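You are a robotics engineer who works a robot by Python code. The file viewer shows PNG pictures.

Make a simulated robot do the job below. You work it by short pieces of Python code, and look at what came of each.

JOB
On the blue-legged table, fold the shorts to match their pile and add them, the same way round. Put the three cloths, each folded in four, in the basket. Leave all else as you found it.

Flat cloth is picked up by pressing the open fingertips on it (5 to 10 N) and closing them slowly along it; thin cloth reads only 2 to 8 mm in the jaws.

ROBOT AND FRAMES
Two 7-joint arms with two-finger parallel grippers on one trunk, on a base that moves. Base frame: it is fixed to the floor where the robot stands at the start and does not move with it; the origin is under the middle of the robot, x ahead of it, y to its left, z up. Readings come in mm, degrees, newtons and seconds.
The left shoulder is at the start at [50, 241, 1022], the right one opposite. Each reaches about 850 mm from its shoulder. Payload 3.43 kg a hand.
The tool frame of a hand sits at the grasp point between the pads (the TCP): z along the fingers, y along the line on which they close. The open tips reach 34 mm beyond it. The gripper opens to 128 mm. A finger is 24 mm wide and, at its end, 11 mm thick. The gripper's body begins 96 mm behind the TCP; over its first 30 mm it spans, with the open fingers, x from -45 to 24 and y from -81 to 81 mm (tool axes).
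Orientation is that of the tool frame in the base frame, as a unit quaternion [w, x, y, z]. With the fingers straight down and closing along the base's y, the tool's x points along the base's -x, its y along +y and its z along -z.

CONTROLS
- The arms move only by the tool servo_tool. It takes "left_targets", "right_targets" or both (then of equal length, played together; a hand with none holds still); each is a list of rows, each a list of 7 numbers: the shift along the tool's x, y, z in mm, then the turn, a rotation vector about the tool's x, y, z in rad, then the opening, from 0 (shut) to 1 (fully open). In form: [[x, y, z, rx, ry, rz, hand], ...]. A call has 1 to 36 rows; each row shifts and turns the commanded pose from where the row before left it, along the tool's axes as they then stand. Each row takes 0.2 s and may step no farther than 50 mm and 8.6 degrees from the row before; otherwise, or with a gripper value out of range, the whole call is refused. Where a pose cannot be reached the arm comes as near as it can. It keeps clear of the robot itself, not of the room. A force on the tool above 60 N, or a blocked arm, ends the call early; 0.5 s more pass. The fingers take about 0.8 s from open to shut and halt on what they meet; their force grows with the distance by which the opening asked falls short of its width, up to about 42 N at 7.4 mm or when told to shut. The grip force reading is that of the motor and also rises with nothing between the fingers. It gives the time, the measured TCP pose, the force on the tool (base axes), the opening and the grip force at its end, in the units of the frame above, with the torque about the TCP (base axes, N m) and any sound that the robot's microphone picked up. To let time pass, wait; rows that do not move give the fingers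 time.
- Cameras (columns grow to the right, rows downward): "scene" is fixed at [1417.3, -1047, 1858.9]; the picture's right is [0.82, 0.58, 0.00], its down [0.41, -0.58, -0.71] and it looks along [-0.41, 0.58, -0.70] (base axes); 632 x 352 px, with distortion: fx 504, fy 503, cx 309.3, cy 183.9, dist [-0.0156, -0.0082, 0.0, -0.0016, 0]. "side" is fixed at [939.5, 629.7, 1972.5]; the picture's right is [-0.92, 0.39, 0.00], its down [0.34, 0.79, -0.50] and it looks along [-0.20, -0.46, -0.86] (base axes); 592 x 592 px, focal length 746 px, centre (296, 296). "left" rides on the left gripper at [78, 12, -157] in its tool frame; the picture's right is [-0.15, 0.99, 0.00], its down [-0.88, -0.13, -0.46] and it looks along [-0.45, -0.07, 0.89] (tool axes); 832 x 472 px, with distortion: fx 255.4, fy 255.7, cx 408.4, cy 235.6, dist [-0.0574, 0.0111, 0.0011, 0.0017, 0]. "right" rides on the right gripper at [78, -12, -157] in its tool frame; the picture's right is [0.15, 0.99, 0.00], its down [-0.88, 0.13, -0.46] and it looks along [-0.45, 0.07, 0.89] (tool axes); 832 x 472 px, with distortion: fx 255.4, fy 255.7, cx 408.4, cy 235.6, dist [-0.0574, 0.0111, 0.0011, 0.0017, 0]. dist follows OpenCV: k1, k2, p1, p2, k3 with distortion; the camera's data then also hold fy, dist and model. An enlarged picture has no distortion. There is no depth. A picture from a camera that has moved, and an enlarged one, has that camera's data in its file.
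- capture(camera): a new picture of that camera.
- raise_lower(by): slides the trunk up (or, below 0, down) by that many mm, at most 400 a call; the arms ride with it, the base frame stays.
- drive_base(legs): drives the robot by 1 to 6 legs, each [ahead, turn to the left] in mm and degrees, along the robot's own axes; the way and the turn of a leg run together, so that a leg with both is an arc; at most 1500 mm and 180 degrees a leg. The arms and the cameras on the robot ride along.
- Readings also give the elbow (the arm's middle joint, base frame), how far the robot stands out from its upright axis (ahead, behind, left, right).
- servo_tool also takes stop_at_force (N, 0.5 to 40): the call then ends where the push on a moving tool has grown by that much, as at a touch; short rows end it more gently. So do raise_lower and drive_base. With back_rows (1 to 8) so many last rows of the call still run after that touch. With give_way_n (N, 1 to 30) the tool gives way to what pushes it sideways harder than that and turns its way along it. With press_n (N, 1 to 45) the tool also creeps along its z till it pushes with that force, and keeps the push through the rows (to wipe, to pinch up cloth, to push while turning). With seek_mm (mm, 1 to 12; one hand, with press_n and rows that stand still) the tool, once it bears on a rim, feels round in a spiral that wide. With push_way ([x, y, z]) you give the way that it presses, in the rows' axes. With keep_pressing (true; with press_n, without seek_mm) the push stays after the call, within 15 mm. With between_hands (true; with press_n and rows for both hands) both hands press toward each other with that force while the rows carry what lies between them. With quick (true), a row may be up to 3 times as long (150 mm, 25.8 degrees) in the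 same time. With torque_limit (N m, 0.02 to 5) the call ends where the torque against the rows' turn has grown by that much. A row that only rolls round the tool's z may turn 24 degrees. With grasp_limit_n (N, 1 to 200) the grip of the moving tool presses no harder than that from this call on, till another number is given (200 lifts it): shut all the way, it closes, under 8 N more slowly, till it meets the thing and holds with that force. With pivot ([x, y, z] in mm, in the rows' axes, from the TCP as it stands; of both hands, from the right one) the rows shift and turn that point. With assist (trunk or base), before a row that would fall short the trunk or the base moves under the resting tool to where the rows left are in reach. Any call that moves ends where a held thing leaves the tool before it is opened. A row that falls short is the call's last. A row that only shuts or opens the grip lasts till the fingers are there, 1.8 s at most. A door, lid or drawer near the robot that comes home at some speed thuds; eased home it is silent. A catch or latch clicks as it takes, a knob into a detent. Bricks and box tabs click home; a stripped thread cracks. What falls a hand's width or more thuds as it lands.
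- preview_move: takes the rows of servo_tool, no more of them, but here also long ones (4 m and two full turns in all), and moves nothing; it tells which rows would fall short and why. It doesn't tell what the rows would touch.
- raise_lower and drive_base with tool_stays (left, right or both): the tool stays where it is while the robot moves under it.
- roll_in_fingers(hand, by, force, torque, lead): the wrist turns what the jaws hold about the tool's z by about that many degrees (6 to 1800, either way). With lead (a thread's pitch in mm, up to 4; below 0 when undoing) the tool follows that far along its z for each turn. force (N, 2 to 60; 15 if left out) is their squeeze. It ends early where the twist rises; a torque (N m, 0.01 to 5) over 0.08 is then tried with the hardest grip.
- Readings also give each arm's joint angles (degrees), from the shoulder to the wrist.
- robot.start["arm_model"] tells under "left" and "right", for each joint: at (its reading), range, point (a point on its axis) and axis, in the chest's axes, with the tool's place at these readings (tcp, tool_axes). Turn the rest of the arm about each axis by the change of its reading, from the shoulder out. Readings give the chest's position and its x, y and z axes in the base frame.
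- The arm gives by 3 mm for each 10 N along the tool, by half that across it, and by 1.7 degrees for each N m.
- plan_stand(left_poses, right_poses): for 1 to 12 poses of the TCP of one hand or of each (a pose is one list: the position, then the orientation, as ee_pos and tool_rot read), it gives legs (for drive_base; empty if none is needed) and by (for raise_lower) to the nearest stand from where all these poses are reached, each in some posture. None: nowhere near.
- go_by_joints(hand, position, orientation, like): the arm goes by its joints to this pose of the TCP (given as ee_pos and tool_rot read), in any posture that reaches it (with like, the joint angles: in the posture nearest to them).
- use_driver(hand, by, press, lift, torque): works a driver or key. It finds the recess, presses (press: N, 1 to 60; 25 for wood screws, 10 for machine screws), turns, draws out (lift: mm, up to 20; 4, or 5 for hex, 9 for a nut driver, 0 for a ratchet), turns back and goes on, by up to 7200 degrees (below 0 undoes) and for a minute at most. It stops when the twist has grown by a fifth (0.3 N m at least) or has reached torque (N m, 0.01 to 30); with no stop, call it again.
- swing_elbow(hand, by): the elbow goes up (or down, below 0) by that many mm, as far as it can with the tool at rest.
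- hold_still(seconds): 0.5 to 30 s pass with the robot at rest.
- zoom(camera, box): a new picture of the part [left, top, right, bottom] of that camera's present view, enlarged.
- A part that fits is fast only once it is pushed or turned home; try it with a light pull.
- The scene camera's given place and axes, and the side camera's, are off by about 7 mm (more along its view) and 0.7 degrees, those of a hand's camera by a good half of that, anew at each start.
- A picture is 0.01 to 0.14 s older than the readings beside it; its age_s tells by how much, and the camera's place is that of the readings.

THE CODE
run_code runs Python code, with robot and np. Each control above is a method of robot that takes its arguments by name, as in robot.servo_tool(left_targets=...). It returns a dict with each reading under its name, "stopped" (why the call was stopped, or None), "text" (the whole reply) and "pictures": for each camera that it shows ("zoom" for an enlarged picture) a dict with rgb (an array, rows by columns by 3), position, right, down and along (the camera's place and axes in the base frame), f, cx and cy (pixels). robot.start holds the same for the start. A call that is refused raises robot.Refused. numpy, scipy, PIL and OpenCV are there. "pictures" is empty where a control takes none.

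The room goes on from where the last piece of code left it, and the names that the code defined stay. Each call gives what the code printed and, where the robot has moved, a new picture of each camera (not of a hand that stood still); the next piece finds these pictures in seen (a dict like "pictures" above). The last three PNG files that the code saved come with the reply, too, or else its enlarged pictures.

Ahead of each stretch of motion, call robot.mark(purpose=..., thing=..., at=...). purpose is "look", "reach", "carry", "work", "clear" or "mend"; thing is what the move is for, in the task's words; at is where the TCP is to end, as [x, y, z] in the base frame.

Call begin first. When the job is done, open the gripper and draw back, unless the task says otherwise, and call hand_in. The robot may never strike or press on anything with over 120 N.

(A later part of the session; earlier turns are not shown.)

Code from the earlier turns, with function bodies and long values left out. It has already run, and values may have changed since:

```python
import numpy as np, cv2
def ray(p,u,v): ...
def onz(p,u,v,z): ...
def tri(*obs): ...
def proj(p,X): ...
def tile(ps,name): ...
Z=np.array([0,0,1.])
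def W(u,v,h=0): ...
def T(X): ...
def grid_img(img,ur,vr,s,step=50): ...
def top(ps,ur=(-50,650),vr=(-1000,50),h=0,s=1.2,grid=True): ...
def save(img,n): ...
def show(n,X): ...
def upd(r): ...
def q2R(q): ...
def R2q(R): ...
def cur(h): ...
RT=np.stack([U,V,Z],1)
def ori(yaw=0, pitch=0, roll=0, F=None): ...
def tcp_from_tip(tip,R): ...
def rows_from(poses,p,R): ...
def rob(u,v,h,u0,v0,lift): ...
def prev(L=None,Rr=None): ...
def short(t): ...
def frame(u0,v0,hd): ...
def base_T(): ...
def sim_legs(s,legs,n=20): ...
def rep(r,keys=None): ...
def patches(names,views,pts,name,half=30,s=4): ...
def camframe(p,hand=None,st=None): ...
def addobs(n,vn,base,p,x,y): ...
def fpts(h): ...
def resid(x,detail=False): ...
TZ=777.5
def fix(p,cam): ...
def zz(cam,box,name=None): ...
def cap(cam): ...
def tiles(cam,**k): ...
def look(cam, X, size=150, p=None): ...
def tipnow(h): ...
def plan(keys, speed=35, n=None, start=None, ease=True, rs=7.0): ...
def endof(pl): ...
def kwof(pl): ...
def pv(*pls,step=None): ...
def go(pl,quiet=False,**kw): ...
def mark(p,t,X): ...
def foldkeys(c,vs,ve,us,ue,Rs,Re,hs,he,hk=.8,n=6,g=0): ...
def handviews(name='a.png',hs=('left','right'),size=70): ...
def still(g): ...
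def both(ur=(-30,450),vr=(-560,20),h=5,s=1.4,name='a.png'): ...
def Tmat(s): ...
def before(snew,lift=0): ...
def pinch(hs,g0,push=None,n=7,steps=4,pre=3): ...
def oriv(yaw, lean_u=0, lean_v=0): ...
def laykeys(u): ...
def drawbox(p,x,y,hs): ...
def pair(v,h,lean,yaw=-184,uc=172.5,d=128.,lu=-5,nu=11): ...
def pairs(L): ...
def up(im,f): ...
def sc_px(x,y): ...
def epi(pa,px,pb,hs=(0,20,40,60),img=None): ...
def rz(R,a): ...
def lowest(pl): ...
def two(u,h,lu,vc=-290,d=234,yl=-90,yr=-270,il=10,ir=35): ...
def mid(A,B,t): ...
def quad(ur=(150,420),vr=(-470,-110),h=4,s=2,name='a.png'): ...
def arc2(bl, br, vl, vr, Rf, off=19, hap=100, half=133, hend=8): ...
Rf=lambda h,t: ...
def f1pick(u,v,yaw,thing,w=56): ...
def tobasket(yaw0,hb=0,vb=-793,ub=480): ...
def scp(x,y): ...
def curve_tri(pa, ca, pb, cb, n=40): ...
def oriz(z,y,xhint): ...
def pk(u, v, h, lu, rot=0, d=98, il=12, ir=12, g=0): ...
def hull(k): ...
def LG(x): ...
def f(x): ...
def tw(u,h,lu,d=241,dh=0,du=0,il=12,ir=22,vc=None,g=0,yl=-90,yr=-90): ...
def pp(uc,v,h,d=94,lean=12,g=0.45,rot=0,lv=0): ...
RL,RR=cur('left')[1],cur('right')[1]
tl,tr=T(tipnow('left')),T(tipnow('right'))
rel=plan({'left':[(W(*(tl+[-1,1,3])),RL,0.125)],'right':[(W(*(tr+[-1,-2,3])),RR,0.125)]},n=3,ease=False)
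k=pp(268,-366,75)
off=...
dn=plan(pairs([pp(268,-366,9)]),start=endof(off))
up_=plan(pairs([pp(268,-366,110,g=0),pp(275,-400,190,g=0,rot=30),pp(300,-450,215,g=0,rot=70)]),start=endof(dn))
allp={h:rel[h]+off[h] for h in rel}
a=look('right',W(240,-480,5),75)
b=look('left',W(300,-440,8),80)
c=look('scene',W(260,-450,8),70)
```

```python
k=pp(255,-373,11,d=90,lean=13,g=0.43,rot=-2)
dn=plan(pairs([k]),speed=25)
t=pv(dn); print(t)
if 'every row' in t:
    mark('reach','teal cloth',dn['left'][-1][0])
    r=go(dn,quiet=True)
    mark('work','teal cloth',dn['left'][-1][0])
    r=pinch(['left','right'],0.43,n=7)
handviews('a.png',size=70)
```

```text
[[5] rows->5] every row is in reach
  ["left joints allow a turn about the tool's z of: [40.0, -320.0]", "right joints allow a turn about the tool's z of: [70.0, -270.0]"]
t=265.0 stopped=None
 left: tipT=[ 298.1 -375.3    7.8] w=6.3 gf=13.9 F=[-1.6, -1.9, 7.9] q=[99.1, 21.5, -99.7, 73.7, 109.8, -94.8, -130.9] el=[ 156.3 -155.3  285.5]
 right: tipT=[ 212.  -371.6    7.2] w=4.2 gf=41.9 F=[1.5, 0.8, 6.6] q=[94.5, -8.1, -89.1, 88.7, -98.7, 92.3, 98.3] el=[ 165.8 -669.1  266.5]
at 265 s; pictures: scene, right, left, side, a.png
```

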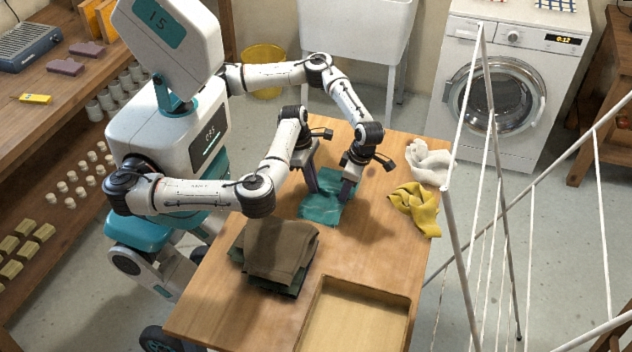

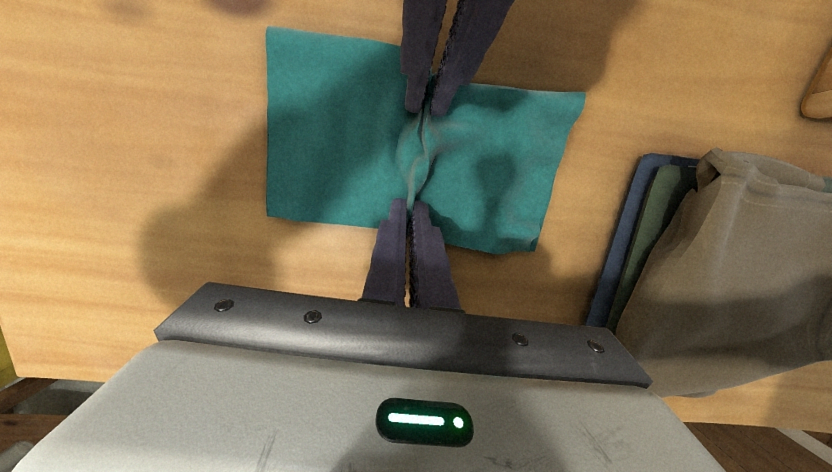

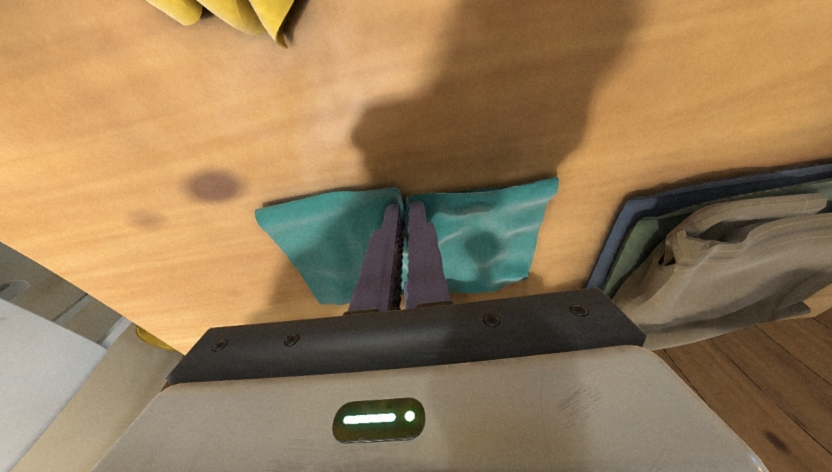

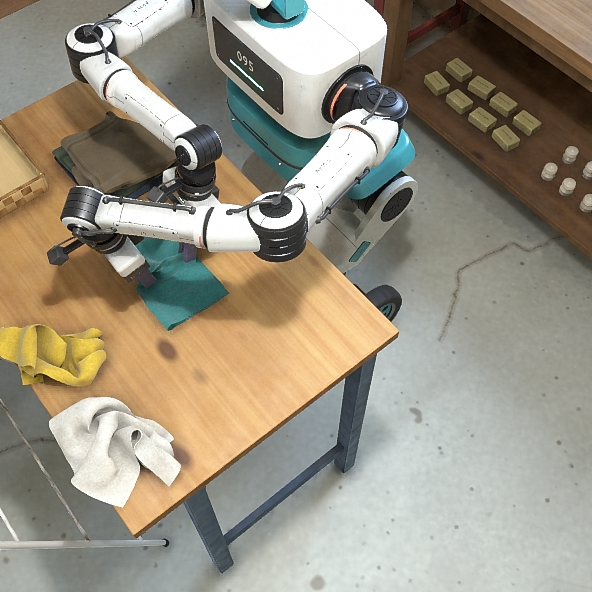

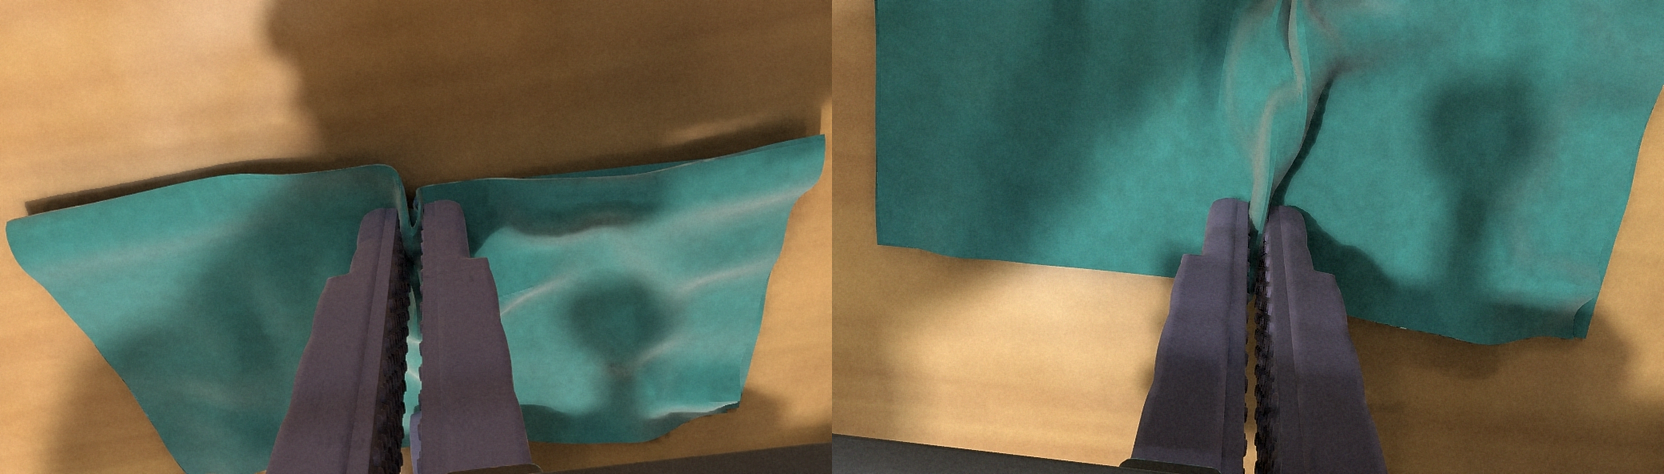

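```python
D=88
up_=plan(pairs([pp(255,-373,70,d=D,lean=13,g=0,rot=-2),pp(258,-378,140,d=D,lean=13,g=0,rot=5),pp(285,-420,195,d=D,lean=13,g=0,rot=45),pp(325,-490,205,d=D,lean=13,g=0,rot=90,lv=-12)]),speed=24,rs=6)
print(RT.T@up_['left'][-1][1])
t=pv(up_); print(t)
print([round(np.linalg.norm(a[0]+34*a[1][:,2]-b[0]-34*b[1][:,2])) for a,b in zip(up_['left'],up_['right'])])
```

```text
[[ 0.   1.   0.2]
 [ 1.  -0.  -0.2]
 [-0.2  0.2 -1. ]]
[[22] rows->22] every row is in reach
[87, 87, 88, 88, 88, 88, 88, 87, 86, 86, 86, 87, 88, 89, 89, 89, 89, 88, 88, 88, 88, 88]
at 265 s; pictures: scene, side
```

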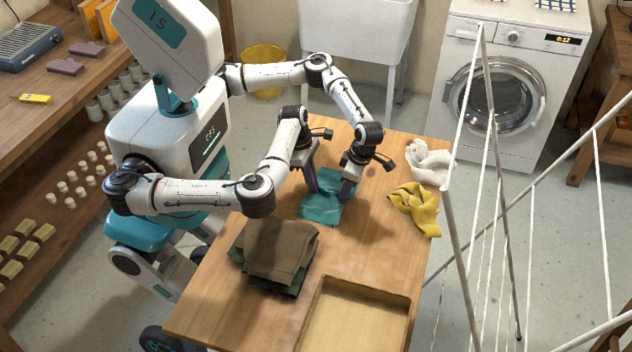

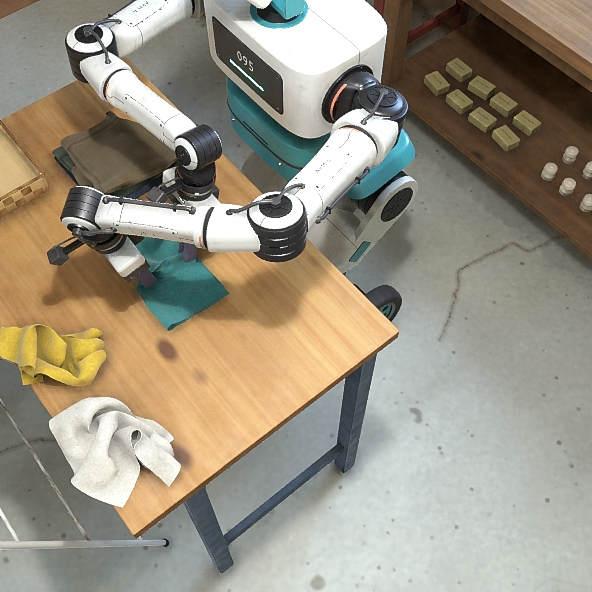

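```python
up_=plan(pairs([pp(255,-373,70,d=D,lean=13,g=0,rot=-2),pp(258,-378,140,d=D,lean=13,g=0,rot=5),pp(295,-425,195,d=D,lean=13,g=0,rot=50,lv=-4),pp(380,-500,205,d=D,lean=13,g=0,rot=100,lv=-18)]),speed=24,rs=6)
t=pv(up_); print(t)
if 'every row' in t:
    mark('carry','teal cloth',up_['left'][-1][0])
    r=go(up_)
X=(tipnow('left')+tipnow('right'))/2-[0,0,50]
HV={c:look(c,X,110) for c in('side','scene','left','right')}
tile([HV['side']['rgb'],up(HV['scene']['rgb'],1.6)],'a.png')
tile([HV['left']['rgb'],HV['right']['rgb']],'b.png')
```

```text
[[24] rows->24] every row is in reach
t=270.3 stopped=None
 left: tipT=[ 373.3 -456.3  199.2] w=4.2 gf=42.2 F=[0.7, -0.5, 0.0] q=[125.4, 18.9, -103.7, 79.2, 111.4, -76.7, -23.2] el=[ 110.9 -167.9  411.5]
 right: tipT=[ 388.9 -542.1  199.6] w=4.2 gf=41.9 F=[0.3, 1.1, 1.3] q=[103.8, 20.8, -71.9, 72.3, -86.7, 93.8, -48.3] el=[ 148.9 -824.8  318.5]
  ["left joints allow a turn about the tool's z of: [150.0, -220.0]", "right joints allow a turn about the tool's z of: [220.0, -120.0]"]
at 271 s; pictures: scene, right, left, side, a.png, b.png
```

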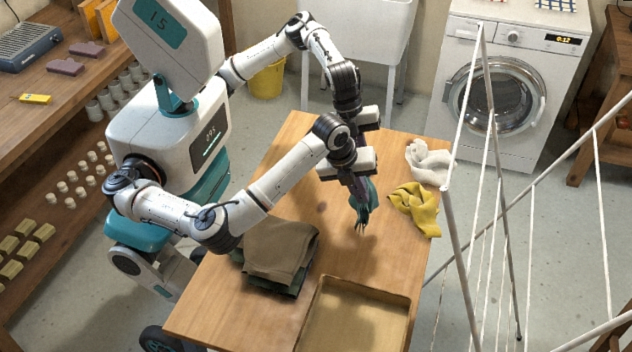

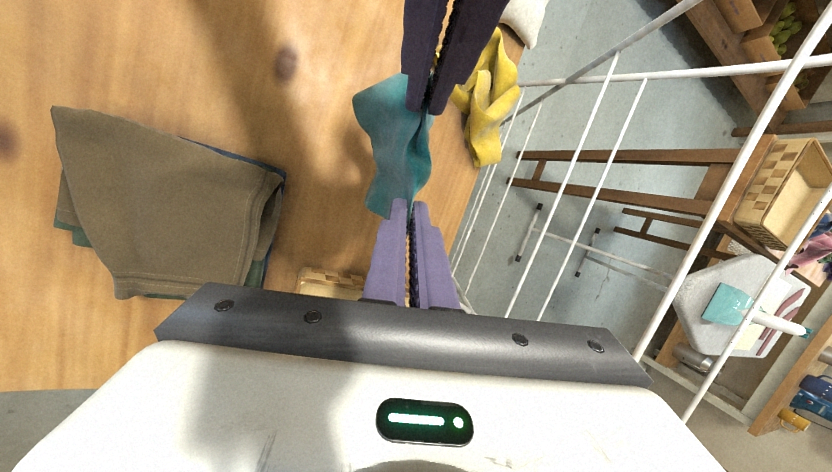

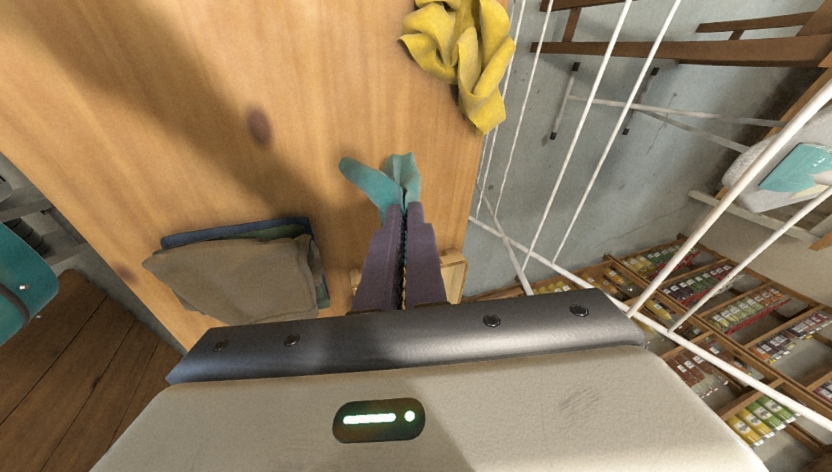

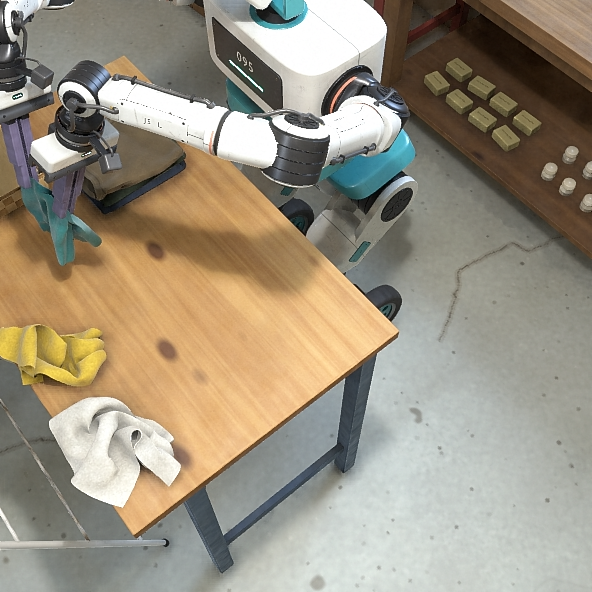

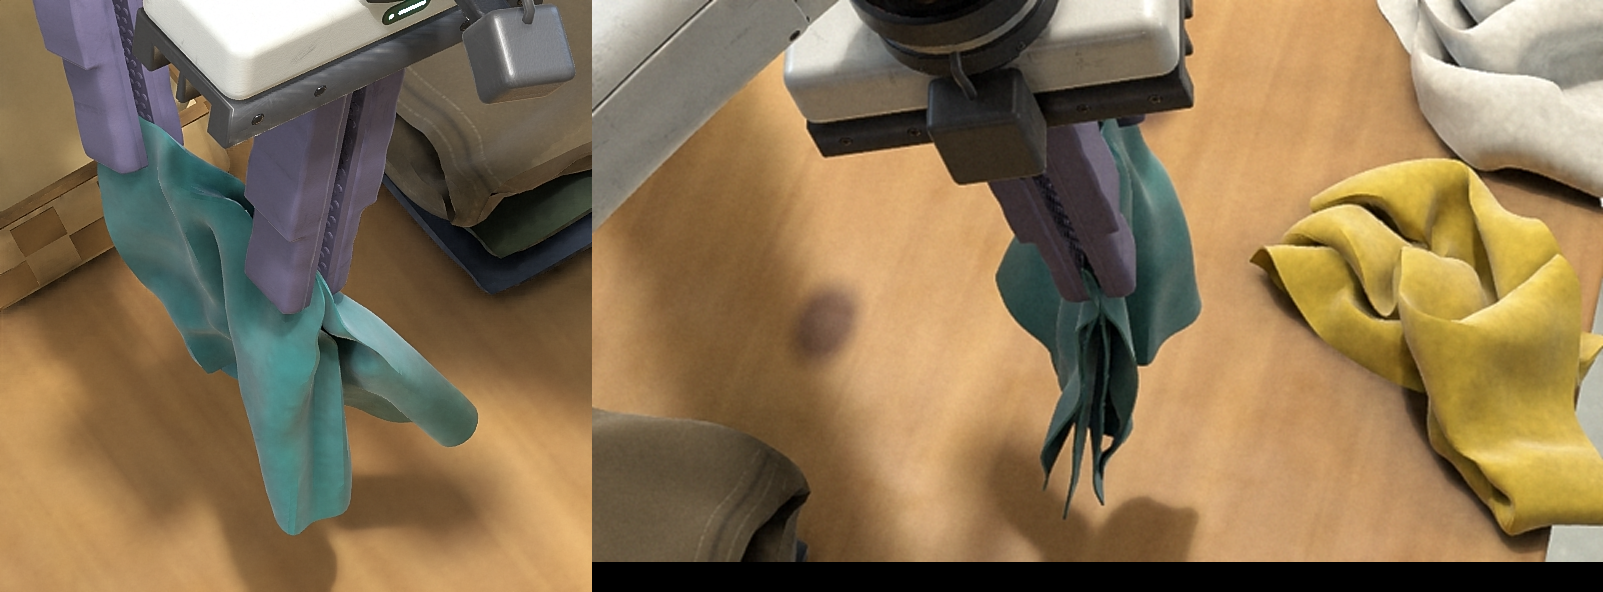

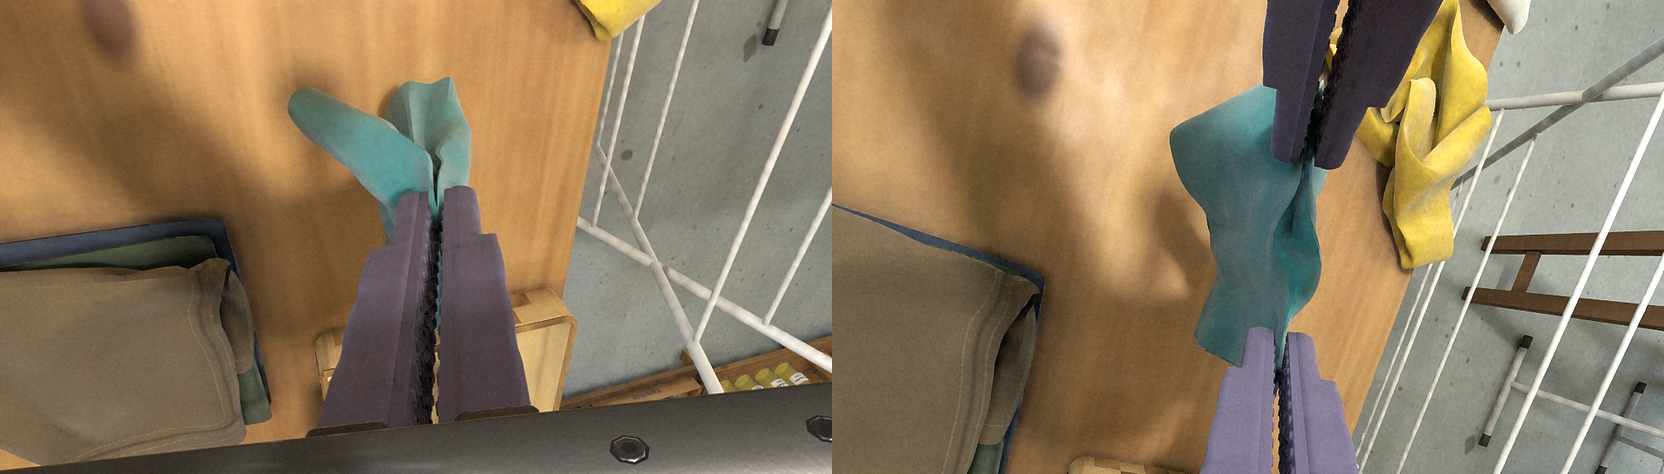

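```python
N1,e=tri((HV['side'],465,440),(HV['left'],297,92)); print('near-left',T(N1),e)
F1,e=tri((HV['side'],292,533),(HV['left'],448,78)); print('far-left',T(F1),e)
def pk(u,v,h,lu,rot=0,d=None,l=13,g=0):
    d=D if d is None else d
    return pp(u,v,h,d=d,lean=l,g=g,rot=90+rot,lv=-lu)
mark('carry','teal cloth',tcp_from_tip(*pk(487,-793,140,42)['left'][:2]))
r=rep(robot.drive_base(legs=[[0,-18]])); print(base_T())
ov=plan(pairs([pk(440,-760,190,30,rot=-4),pk(487,-793,140,42)]),speed=22,rs=6)
dn=plan(pairs([pk(465,-793,100,43),pk(430,-793,60,42),pk(395,-793,24,40)]),start=endof(ov),speed=15)
t=pv(ov,dn); print(t)
for h,v in hull(pk(395,-793,24,40)).items(): print(h,v[np.argsort(v[:,2])[:3]])
if 'every row' in t: r=go(ov)
```

```text
near-left [ 339.1 -449.2   74. ] [1.4, 1.4]
far-left [ 414.8 -443.9   88.8] [0.8, 0.8]
t=272.6 stopped=None
 left: tipT=[ 356.1 -631.5  199. ] w=4.2 gf=41.8 F=[0.1, -0.3, -1.3] q=[125.4, 19.0, -103.6, 79.3, 111.4, -76.8, -23.0] el=[ 196.5 -276.7  411.5]
 right: tipT=[ 344.2 -718.   199.7] w=4.2 gf=42.2 F=[1.0, 2.8, 0.3] q=[103.9, 20.8, -71.9, 72.4, -86.7, 93.9, -48.0] el=[  29.1 -912.3  318.5]
[-185.  -483.4  -18.3]
[[12, 12] rows->24] every row is in reach
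left [[ 255.  -696.4   64.8]
 [ 245.  -763.6   76.7]
 [ 227.4 -686.5   97.7]]
right [[ 258.  -910.1   61.2]
 [ 248.1 -842.9   73.1]
 [ 230.5 -920.    94.1]]
t=275.6 stopped=None
 left: tipT=[ 486.4 -749.9  140. ] w=4.2 gf=41.8 F=[1.6, 0.2, -1.4] q=[114.4, -6.2, -117.4, 52.9, 89.3, -58.1, -12.8] el=[ 189.1 -414.3  358.5]
 right: tipT=[ 486.6 -837.7  139.9] w=4.2 gf=42.2 F=[1.0, 1.8, 0.1] q=[90.8, 24.9, -70.1, 55.7, -95.1, 63.9, -84.2] el=[  23.8 -933.7  251.5]
  ["left joints allow a turn about the tool's z of: [160.0, -180.0]", "right joints allow a turn about the tool's z of: [260.0, -80.0]"]
at 276 s; pictures: scene, right, left, side
```

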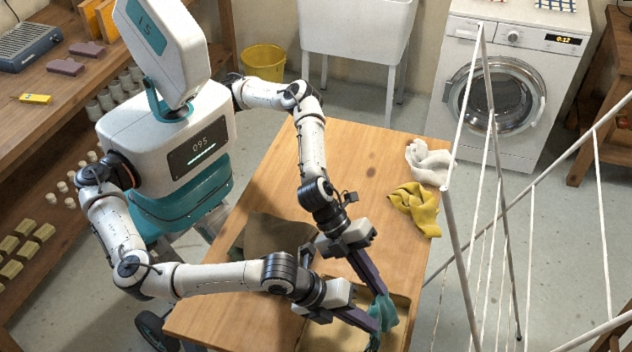

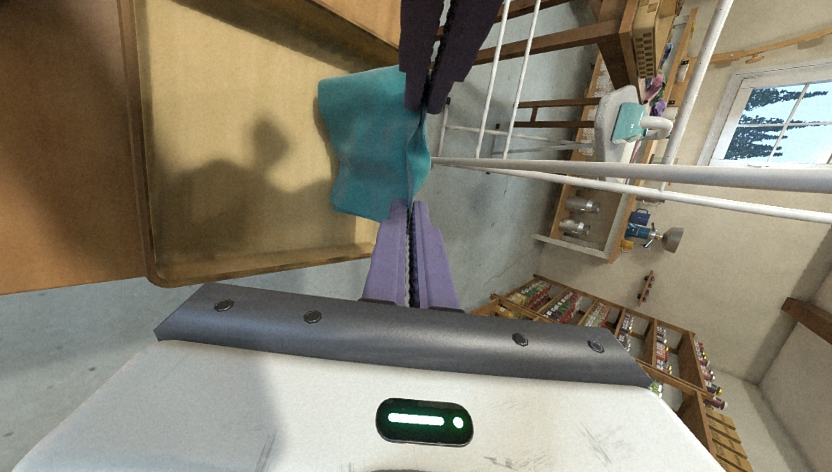

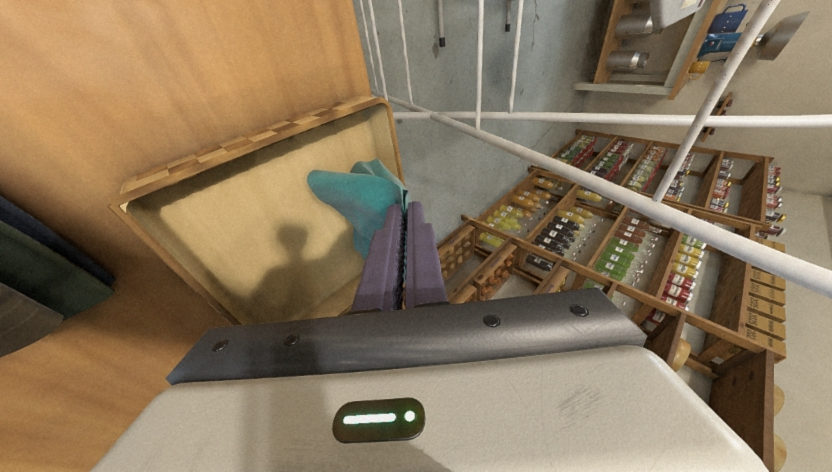

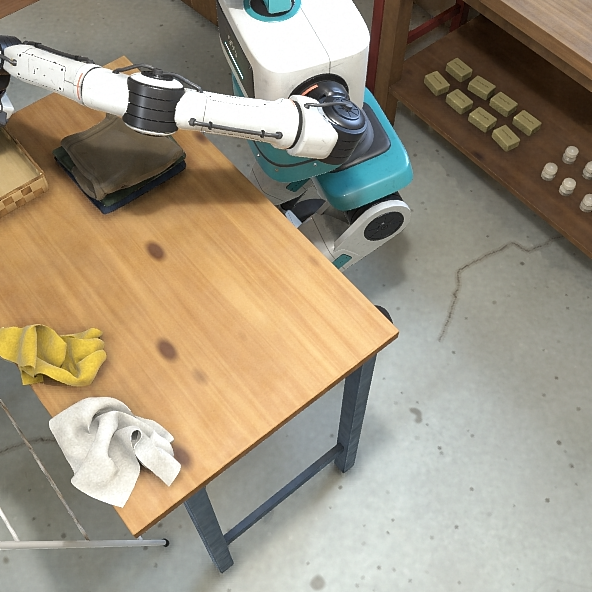

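```python
X=W(490,-790,70)
HV={c:look(c,X,100) for c in('scene','left','right')}
save(up(HV['scene']['rgb'],2),'a.png')
tile([HV['left']['rgb'],HV['right']['rgb']],'b.png')
```

```text
at 277 s; pictures: a.png, b.png
```

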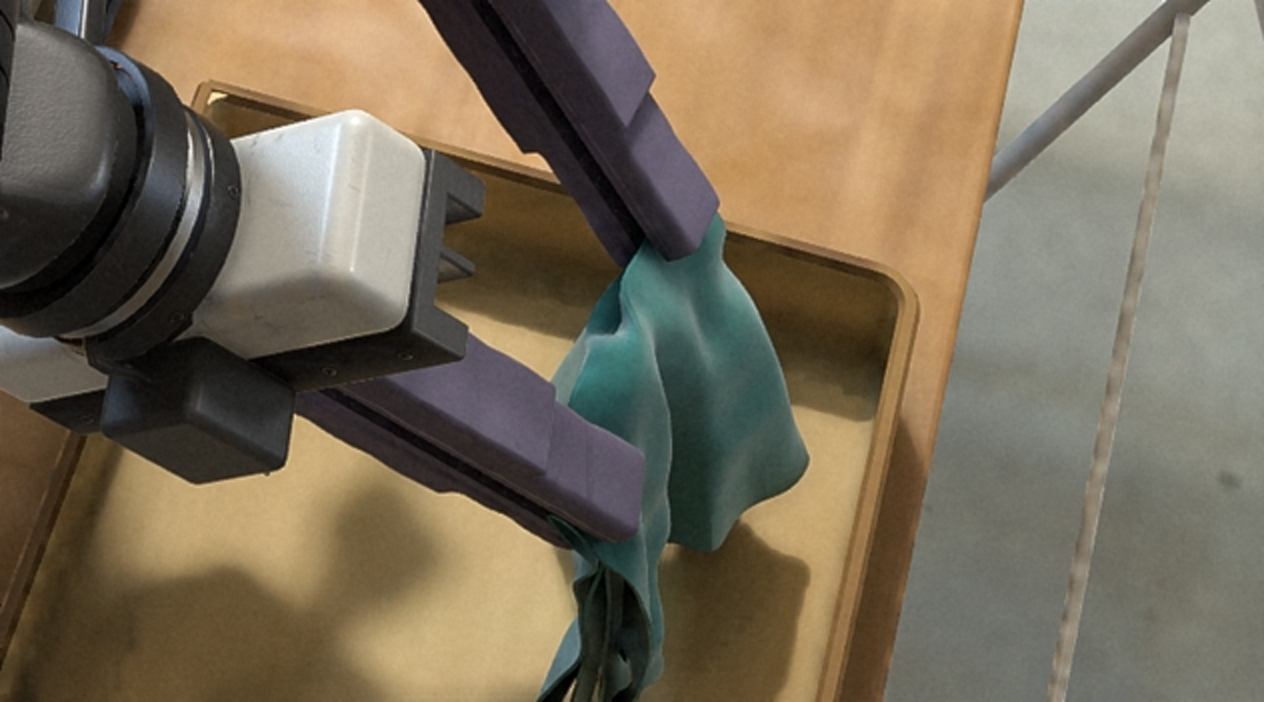

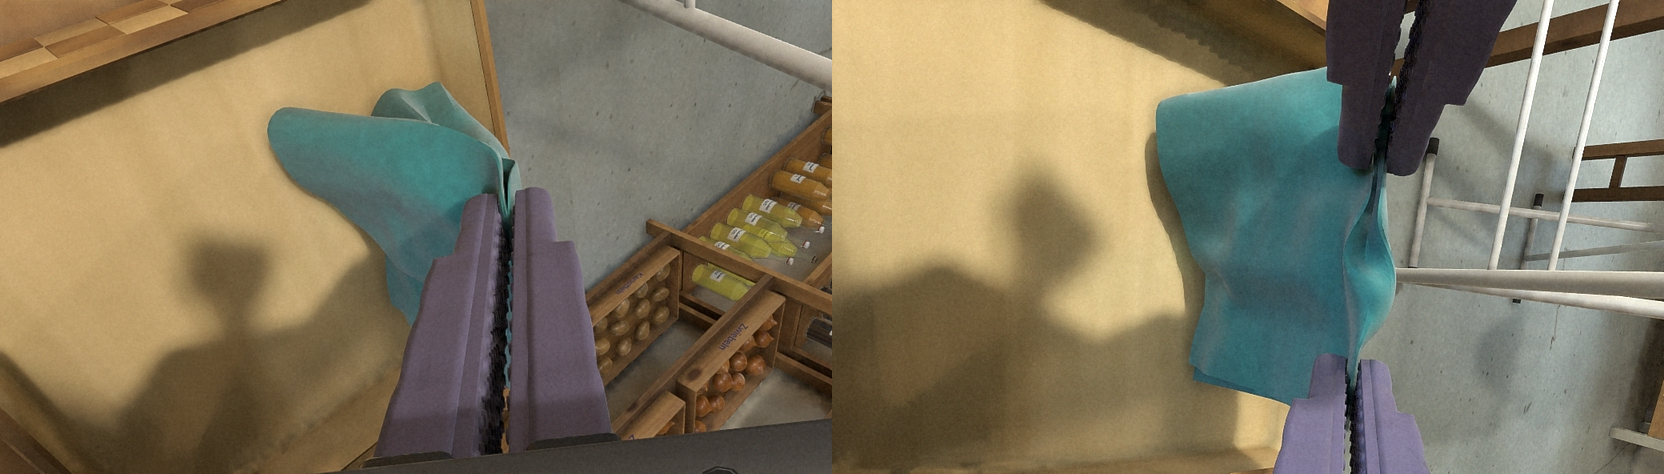

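```python
for nme,obs in dict(nearL=((HV['left'],274,114),(HV['right'],1160-832,103)),farL=((HV['left'],440,83),(HV['scene'],403,232)),nearR=((HV['left'],392,304),(HV['right'],1190-832,364))).items():
    X,e=tri(*obs); print(nme,T(X),e)
for px in [(1157,140),(1185,230),(1203,275),(1190,364),(1194,380)]:
    print(px,[T(onz(HV['right'],px[0]-832,px[1],TZ+h)) for h in(15,25,35)])
```

```text
nearL [ 465.2 -732.3   17.5] [1.4, 1.4]
farL [ 536.8 -744.7   36.4] [1.2, 1.2]
nearR [ 483.1 -850.5   24.9] [0.6, 0.6]
(1157, 140) [array([ 464.3, -747.3,   15. ]), array([ 459.8, -749.4,   25. ]), array([ 455.3, -751.6,   35. ])]
(1185, 230) [array([ 481.1, -784.1,   15. ]), array([ 476. , -784.9,   25. ]), array([ 470.9, -785.7,   35. ])]
(1203, 275) [array([ 492.9, -804.7,   15. ]), array([ 487.4, -804.7,   25. ]), array([ 481.8, -804.7,   35. ])]
(1190, 364) [array([ 489.1, -852.5,   15. ]), array([ 483.7, -850.7,   25. ]), array([ 478.3, -848.9,   35. ])]
(1194, 380) [array([ 492.2, -861.4,   15. ]), array([ 486.7, -859.3,   25. ]), array([ 481.2, -857.1,   35. ])]
at 277 s; pictures: none, as the robot has not moved
```

```python
dn=plan(pairs([pk(507,-793,136,52),pk(498,-793,122,52),pk(470,-793,106,49),pk(438,-793,78,44),pk(408,-793,48,40),pk(388,-793,23,37)]),speed=14,rs=5)
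t=pv(dn); print(t,lowest(dn))
if 'every row' in t:
    mark('carry','teal cloth',dn['left'][-1][0])
    r=go(dn)
X=W(440,-790,20)
HV={c:look(c,X,100) for c in('scene','left','right')}
save(up(HV['scene']['rgb'],2),'a.png')
tile([HV['left']['rgb'],HV['right']['rgb']],'b.png')
```

```text
[[16] rows->16] every row is in reach {'left': 71, 'right': 67}
t=280.2 stopped=None
 left: tipT=[ 387.4 -749.    23.2] w=4.2 gf=42.2 F=[0.8, 0.6, -0.4] q=[110.2, -4.5, -118.9, 76.2, 76.3, -58.4, 13.5] el=[ 200.3 -408.2  338.5]
 right: tipT=[ 388.4 -837.3   22.9] w=3.8 gf=41.9 F=[0.1, 3.0, 0.4] q=[78.0, 43.1, -73.9, 86.4, -101.2, 58.0, -71.0] el=[ -53.4 -997.3  197.5]
  ["left joints allow a turn about the tool's z of: [180.0, -200.0]", "right joints allow a turn about the tool's z of: [250.0, -100.0]"]
at 280 s; pictures: scene, right, left, side, a.png, b.png
```

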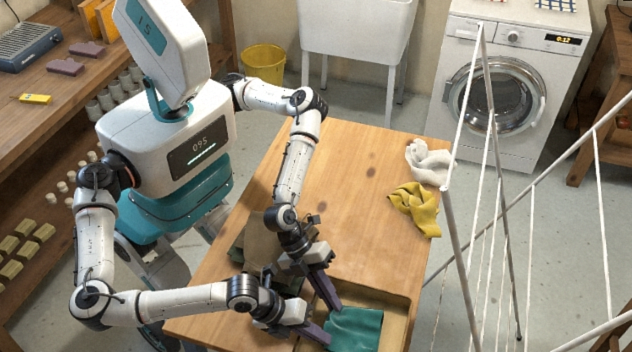

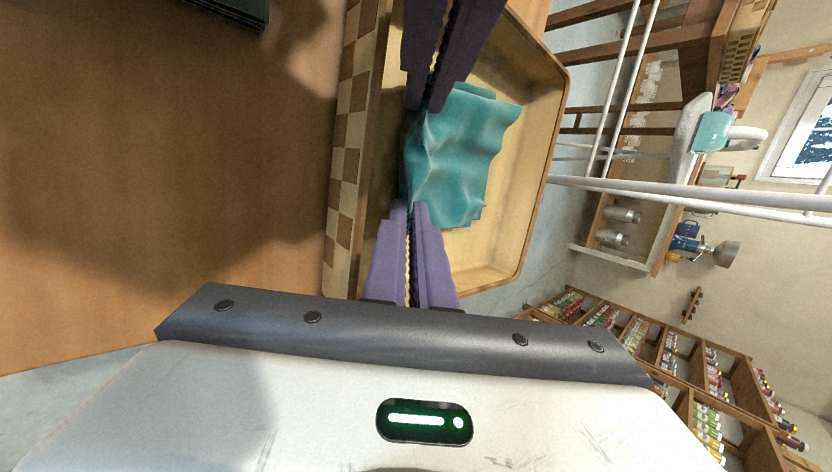

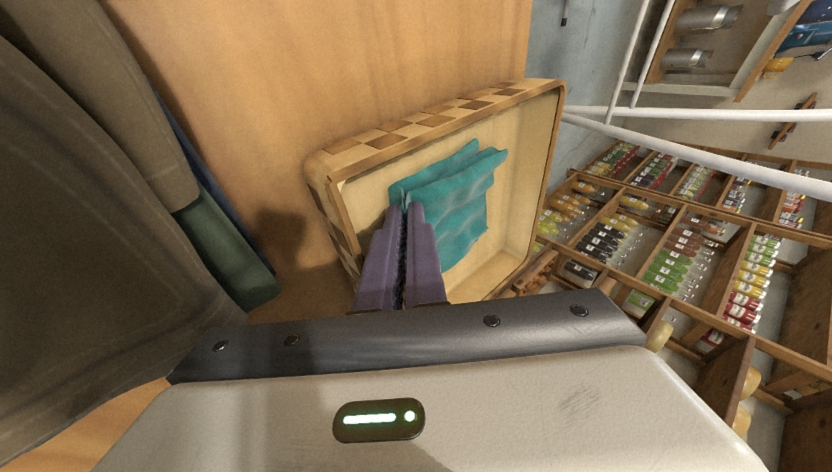

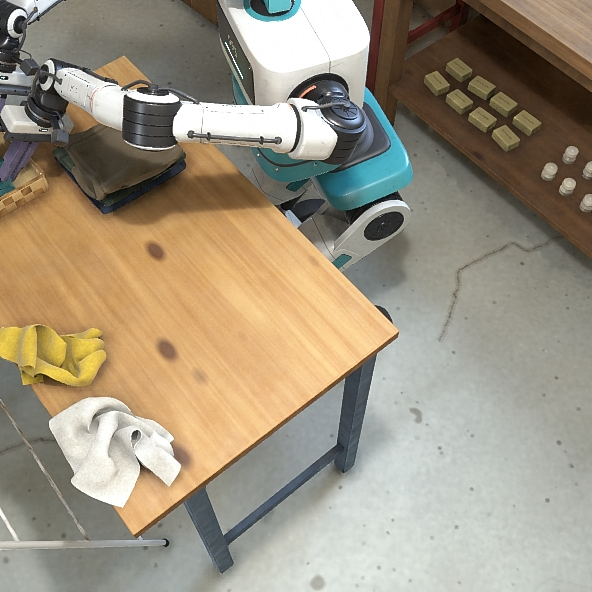

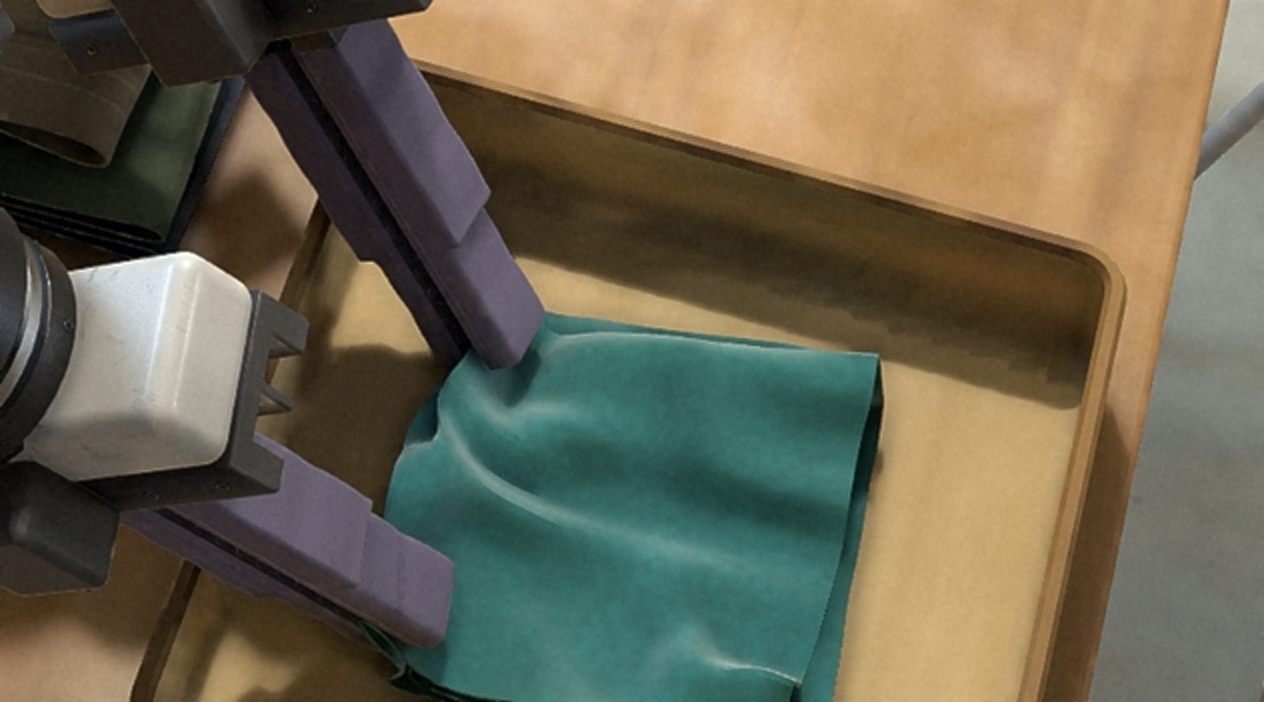

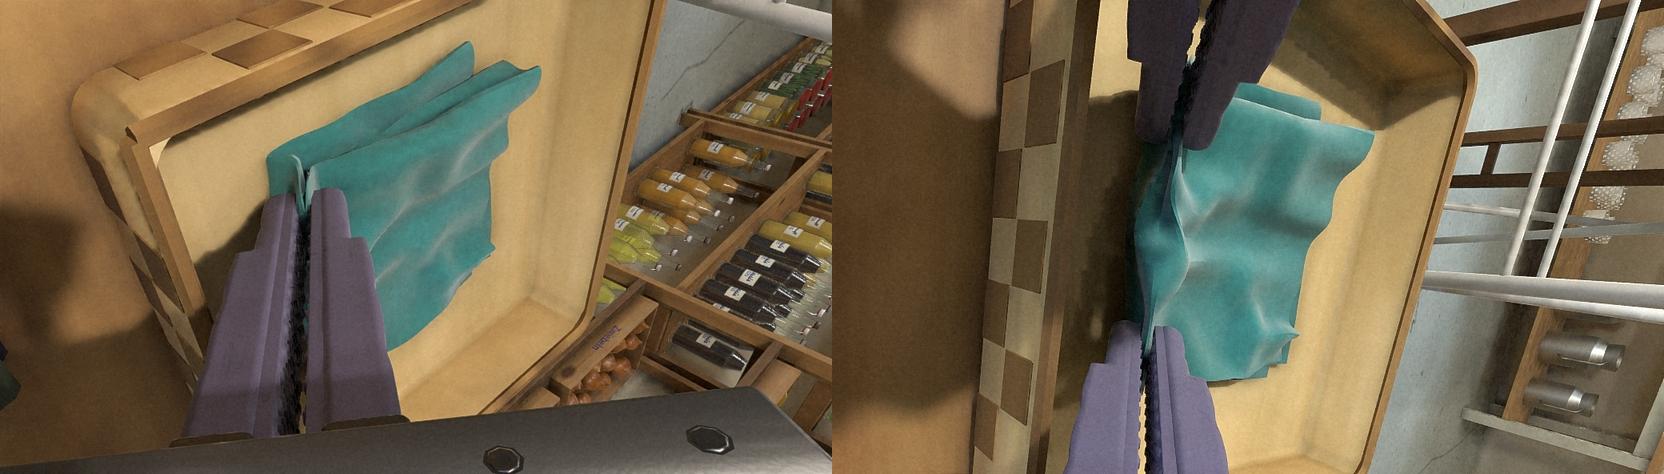

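```python
def release(g=0.15,shift=5.,back=38,upto=110):
    K1={};K2={}
    for h in('left','right'):
        p,R,_=cur(h); t=tipnow(h); y=R[:,1]*np.sign(R[2,1])
        t1=t+shift*y; K1[h]=[(t1,R,g)]
        t2=t1-back*R[:,2]; K2[h]=[(t2,R,g),(t2-40*R[:,2]+Z*(upto-(t2-40*R[:,2])[2]+TZ),R,g)]
    a=plan(K1,n=3,ease=False); b=plan(K2,start=endof(a),speed=18)
    return {h:a[h]+b[h] for h in a}
rl=release(); t=pv(rl); print(t,lowest(rl))
if 'every row' in t:
    mark('clear','teal cloth',rl['left'][-1][0])
    r=go(rl)
X=W(440,-790,20)
HV={c:look(c,X,100) for c in('scene','left','right')}
save(up(HV['scene']['rgb'],2),'a.png')
tile([HV['left']['rgb'],HV['right']['rgb']],'b.png')
```

```text
[[11] rows->11] every row is in reach {'left': 72, 'right': 67}
t=282.9 stopped=None
 left: tipT=[ 346.7 -730.9  109.6] w=19.2 gf=0.0 F=[0.0, 2.1, -0.5] q=[121.5, -0.4, -112.7, 85.8, 83.9, -65.6, 13.6] el=[ 184.5 -380.6  397.5]
 right: tipT=[ 346.9 -855.4  109.9] w=19.2 gf=0.1 F=[0.8, -0.6, -0.5] q=[85.4, 49.6, -69.3, 93.1, -94.6, 68.6, -70.2] el=[  -80.7 -1015.4   231.5]
  ["left joints allow a turn about the tool's z of: [180.0, -160.0]", "right joints allow a turn about the tool's z of: [240.0, -100.0]"]
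at 283 s; pictures: scene, right, left, side, a.png, b.png
```

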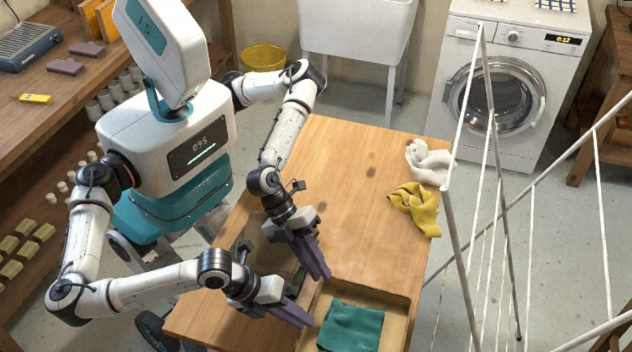

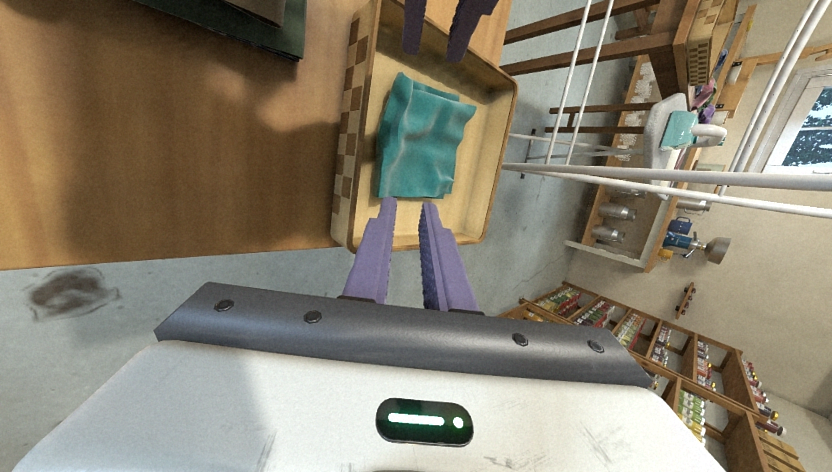

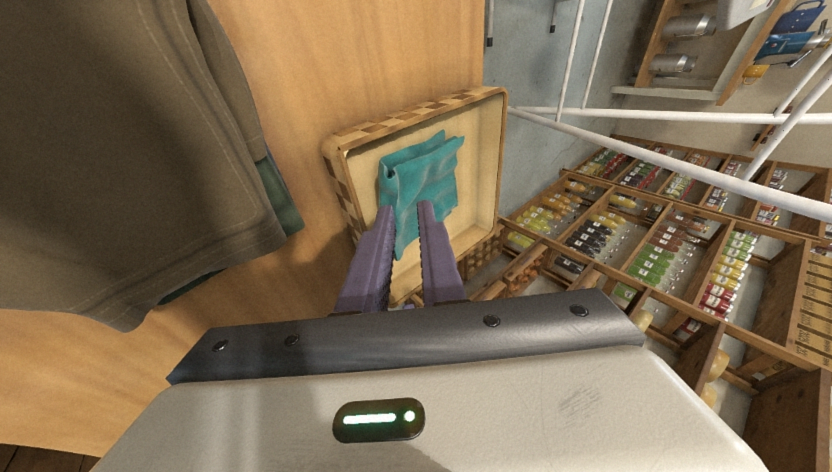

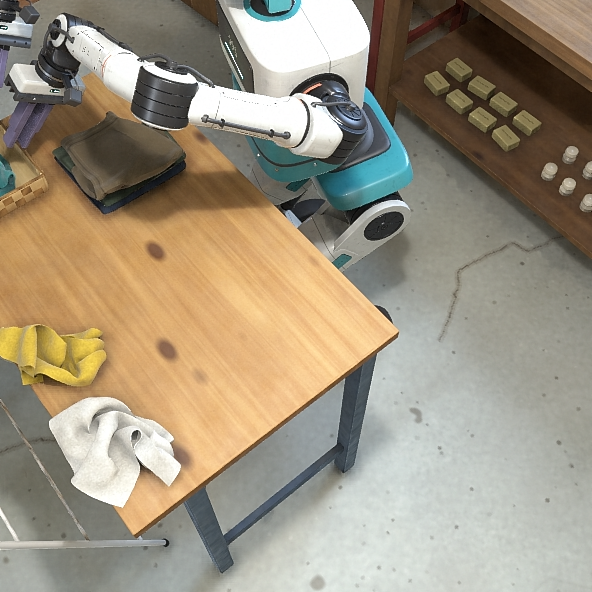

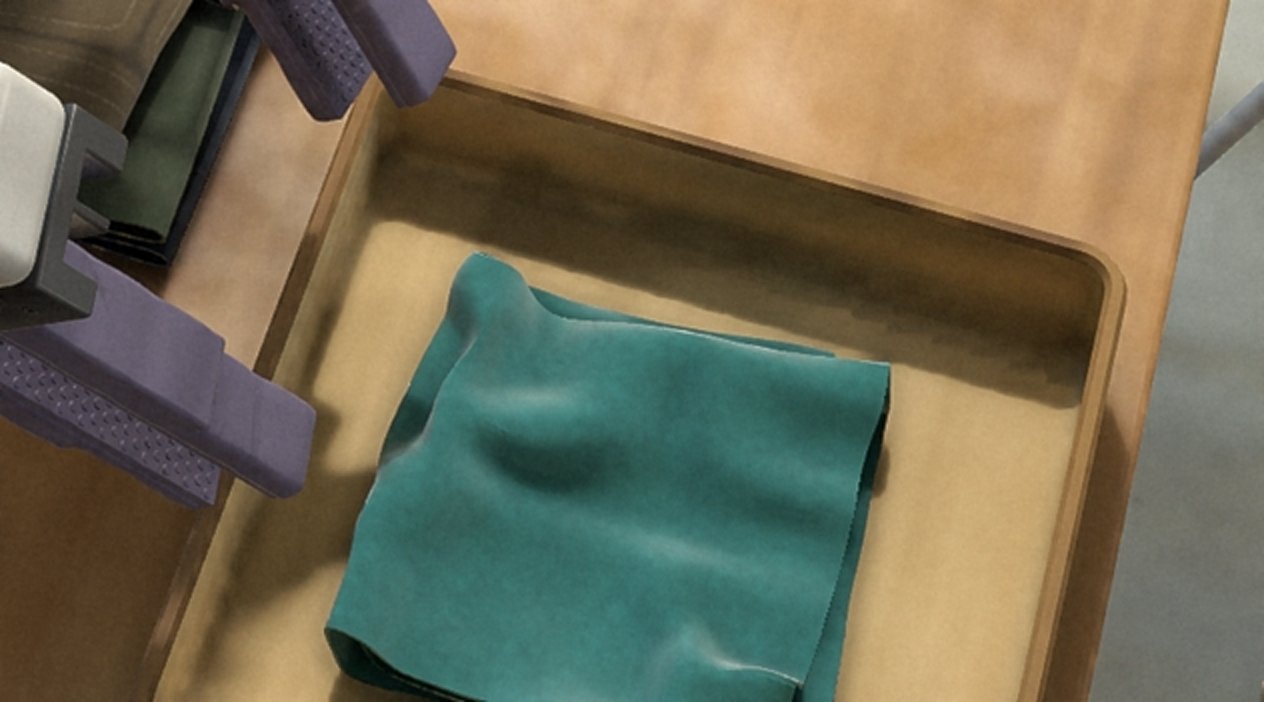

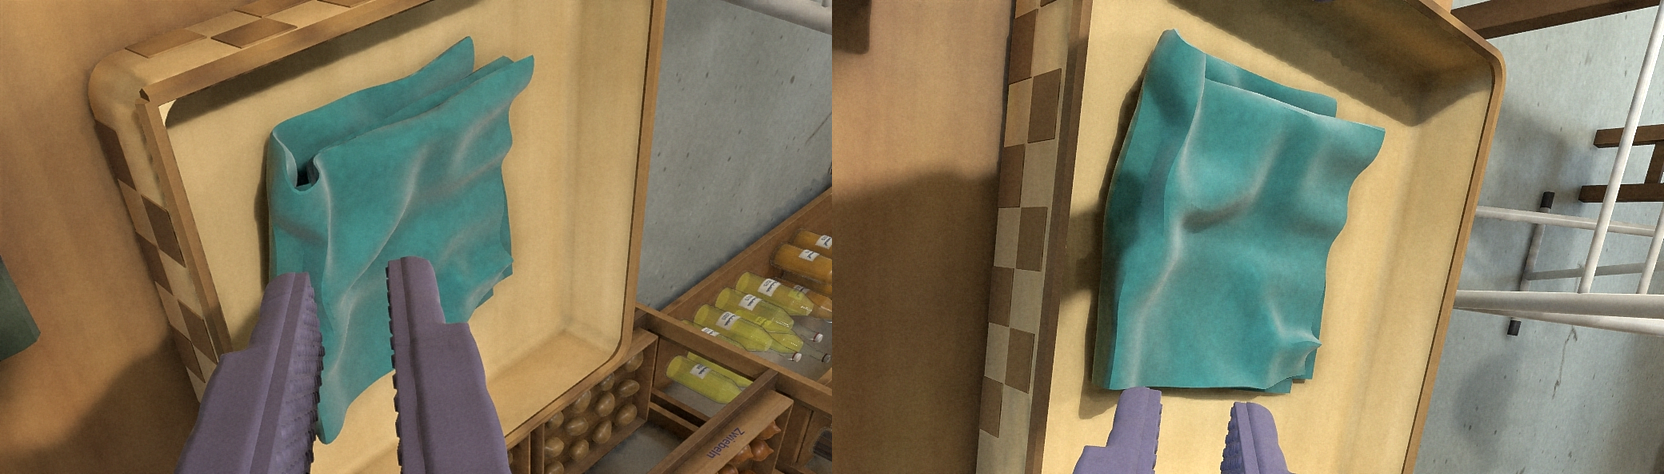

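```python
for nme,obs in dict(topFarL=((HV['left'],532,56),(HV['right'],1385-832,128),(HV['scene'],444,182)),botFarL=((HV['left'],470,37),(HV['right'],1335-832,100)),nearL=((HV['left'],273,128),(HV['right'],1170-832,30),(HV['scene'],238,127)),nearR=((HV['left'],325,442),(HV['right'],1108-832,388),(HV['scene'],164,314)),curl=((HV['left'],512,262),(HV['right'],1320-832,341),(HV['scene'],400,342))).items():
    X,e=tri(*obs); print(nme,T(X),e)
X=W(490,-350,20)
Y={c:look(c,X,100) for c in('side','scene')}
tile([up(Y['side']['rgb'],1.3),up(Y['scene']['rgb'],1.5)],'a.png')
X=W(510,-150,20)
Wh={c:look(c,X,125) for c in('side','scene')}
tile([up(Wh['side']['rgb'],1.3),up(Wh['scene']['rgb'],1.5)],'b.png')
```

```text
topFarL [ 497.8 -726.9   34.5] [0.4, 0.5, 0.3]
botFarL [ 483.2 -717.7   14.7] [0.1, 0.1]
nearL [ 378.7 -721.    23.3] [6.0, 5.1, 6.1]
nearR [ 368.6 -854.    31.3] [0.7, 0.7, 0.6]
curl [ 494.6 -825.7   24.2] [0.8, 0.7, 0.6]
at 283 s; pictures: a.png, b.png
```

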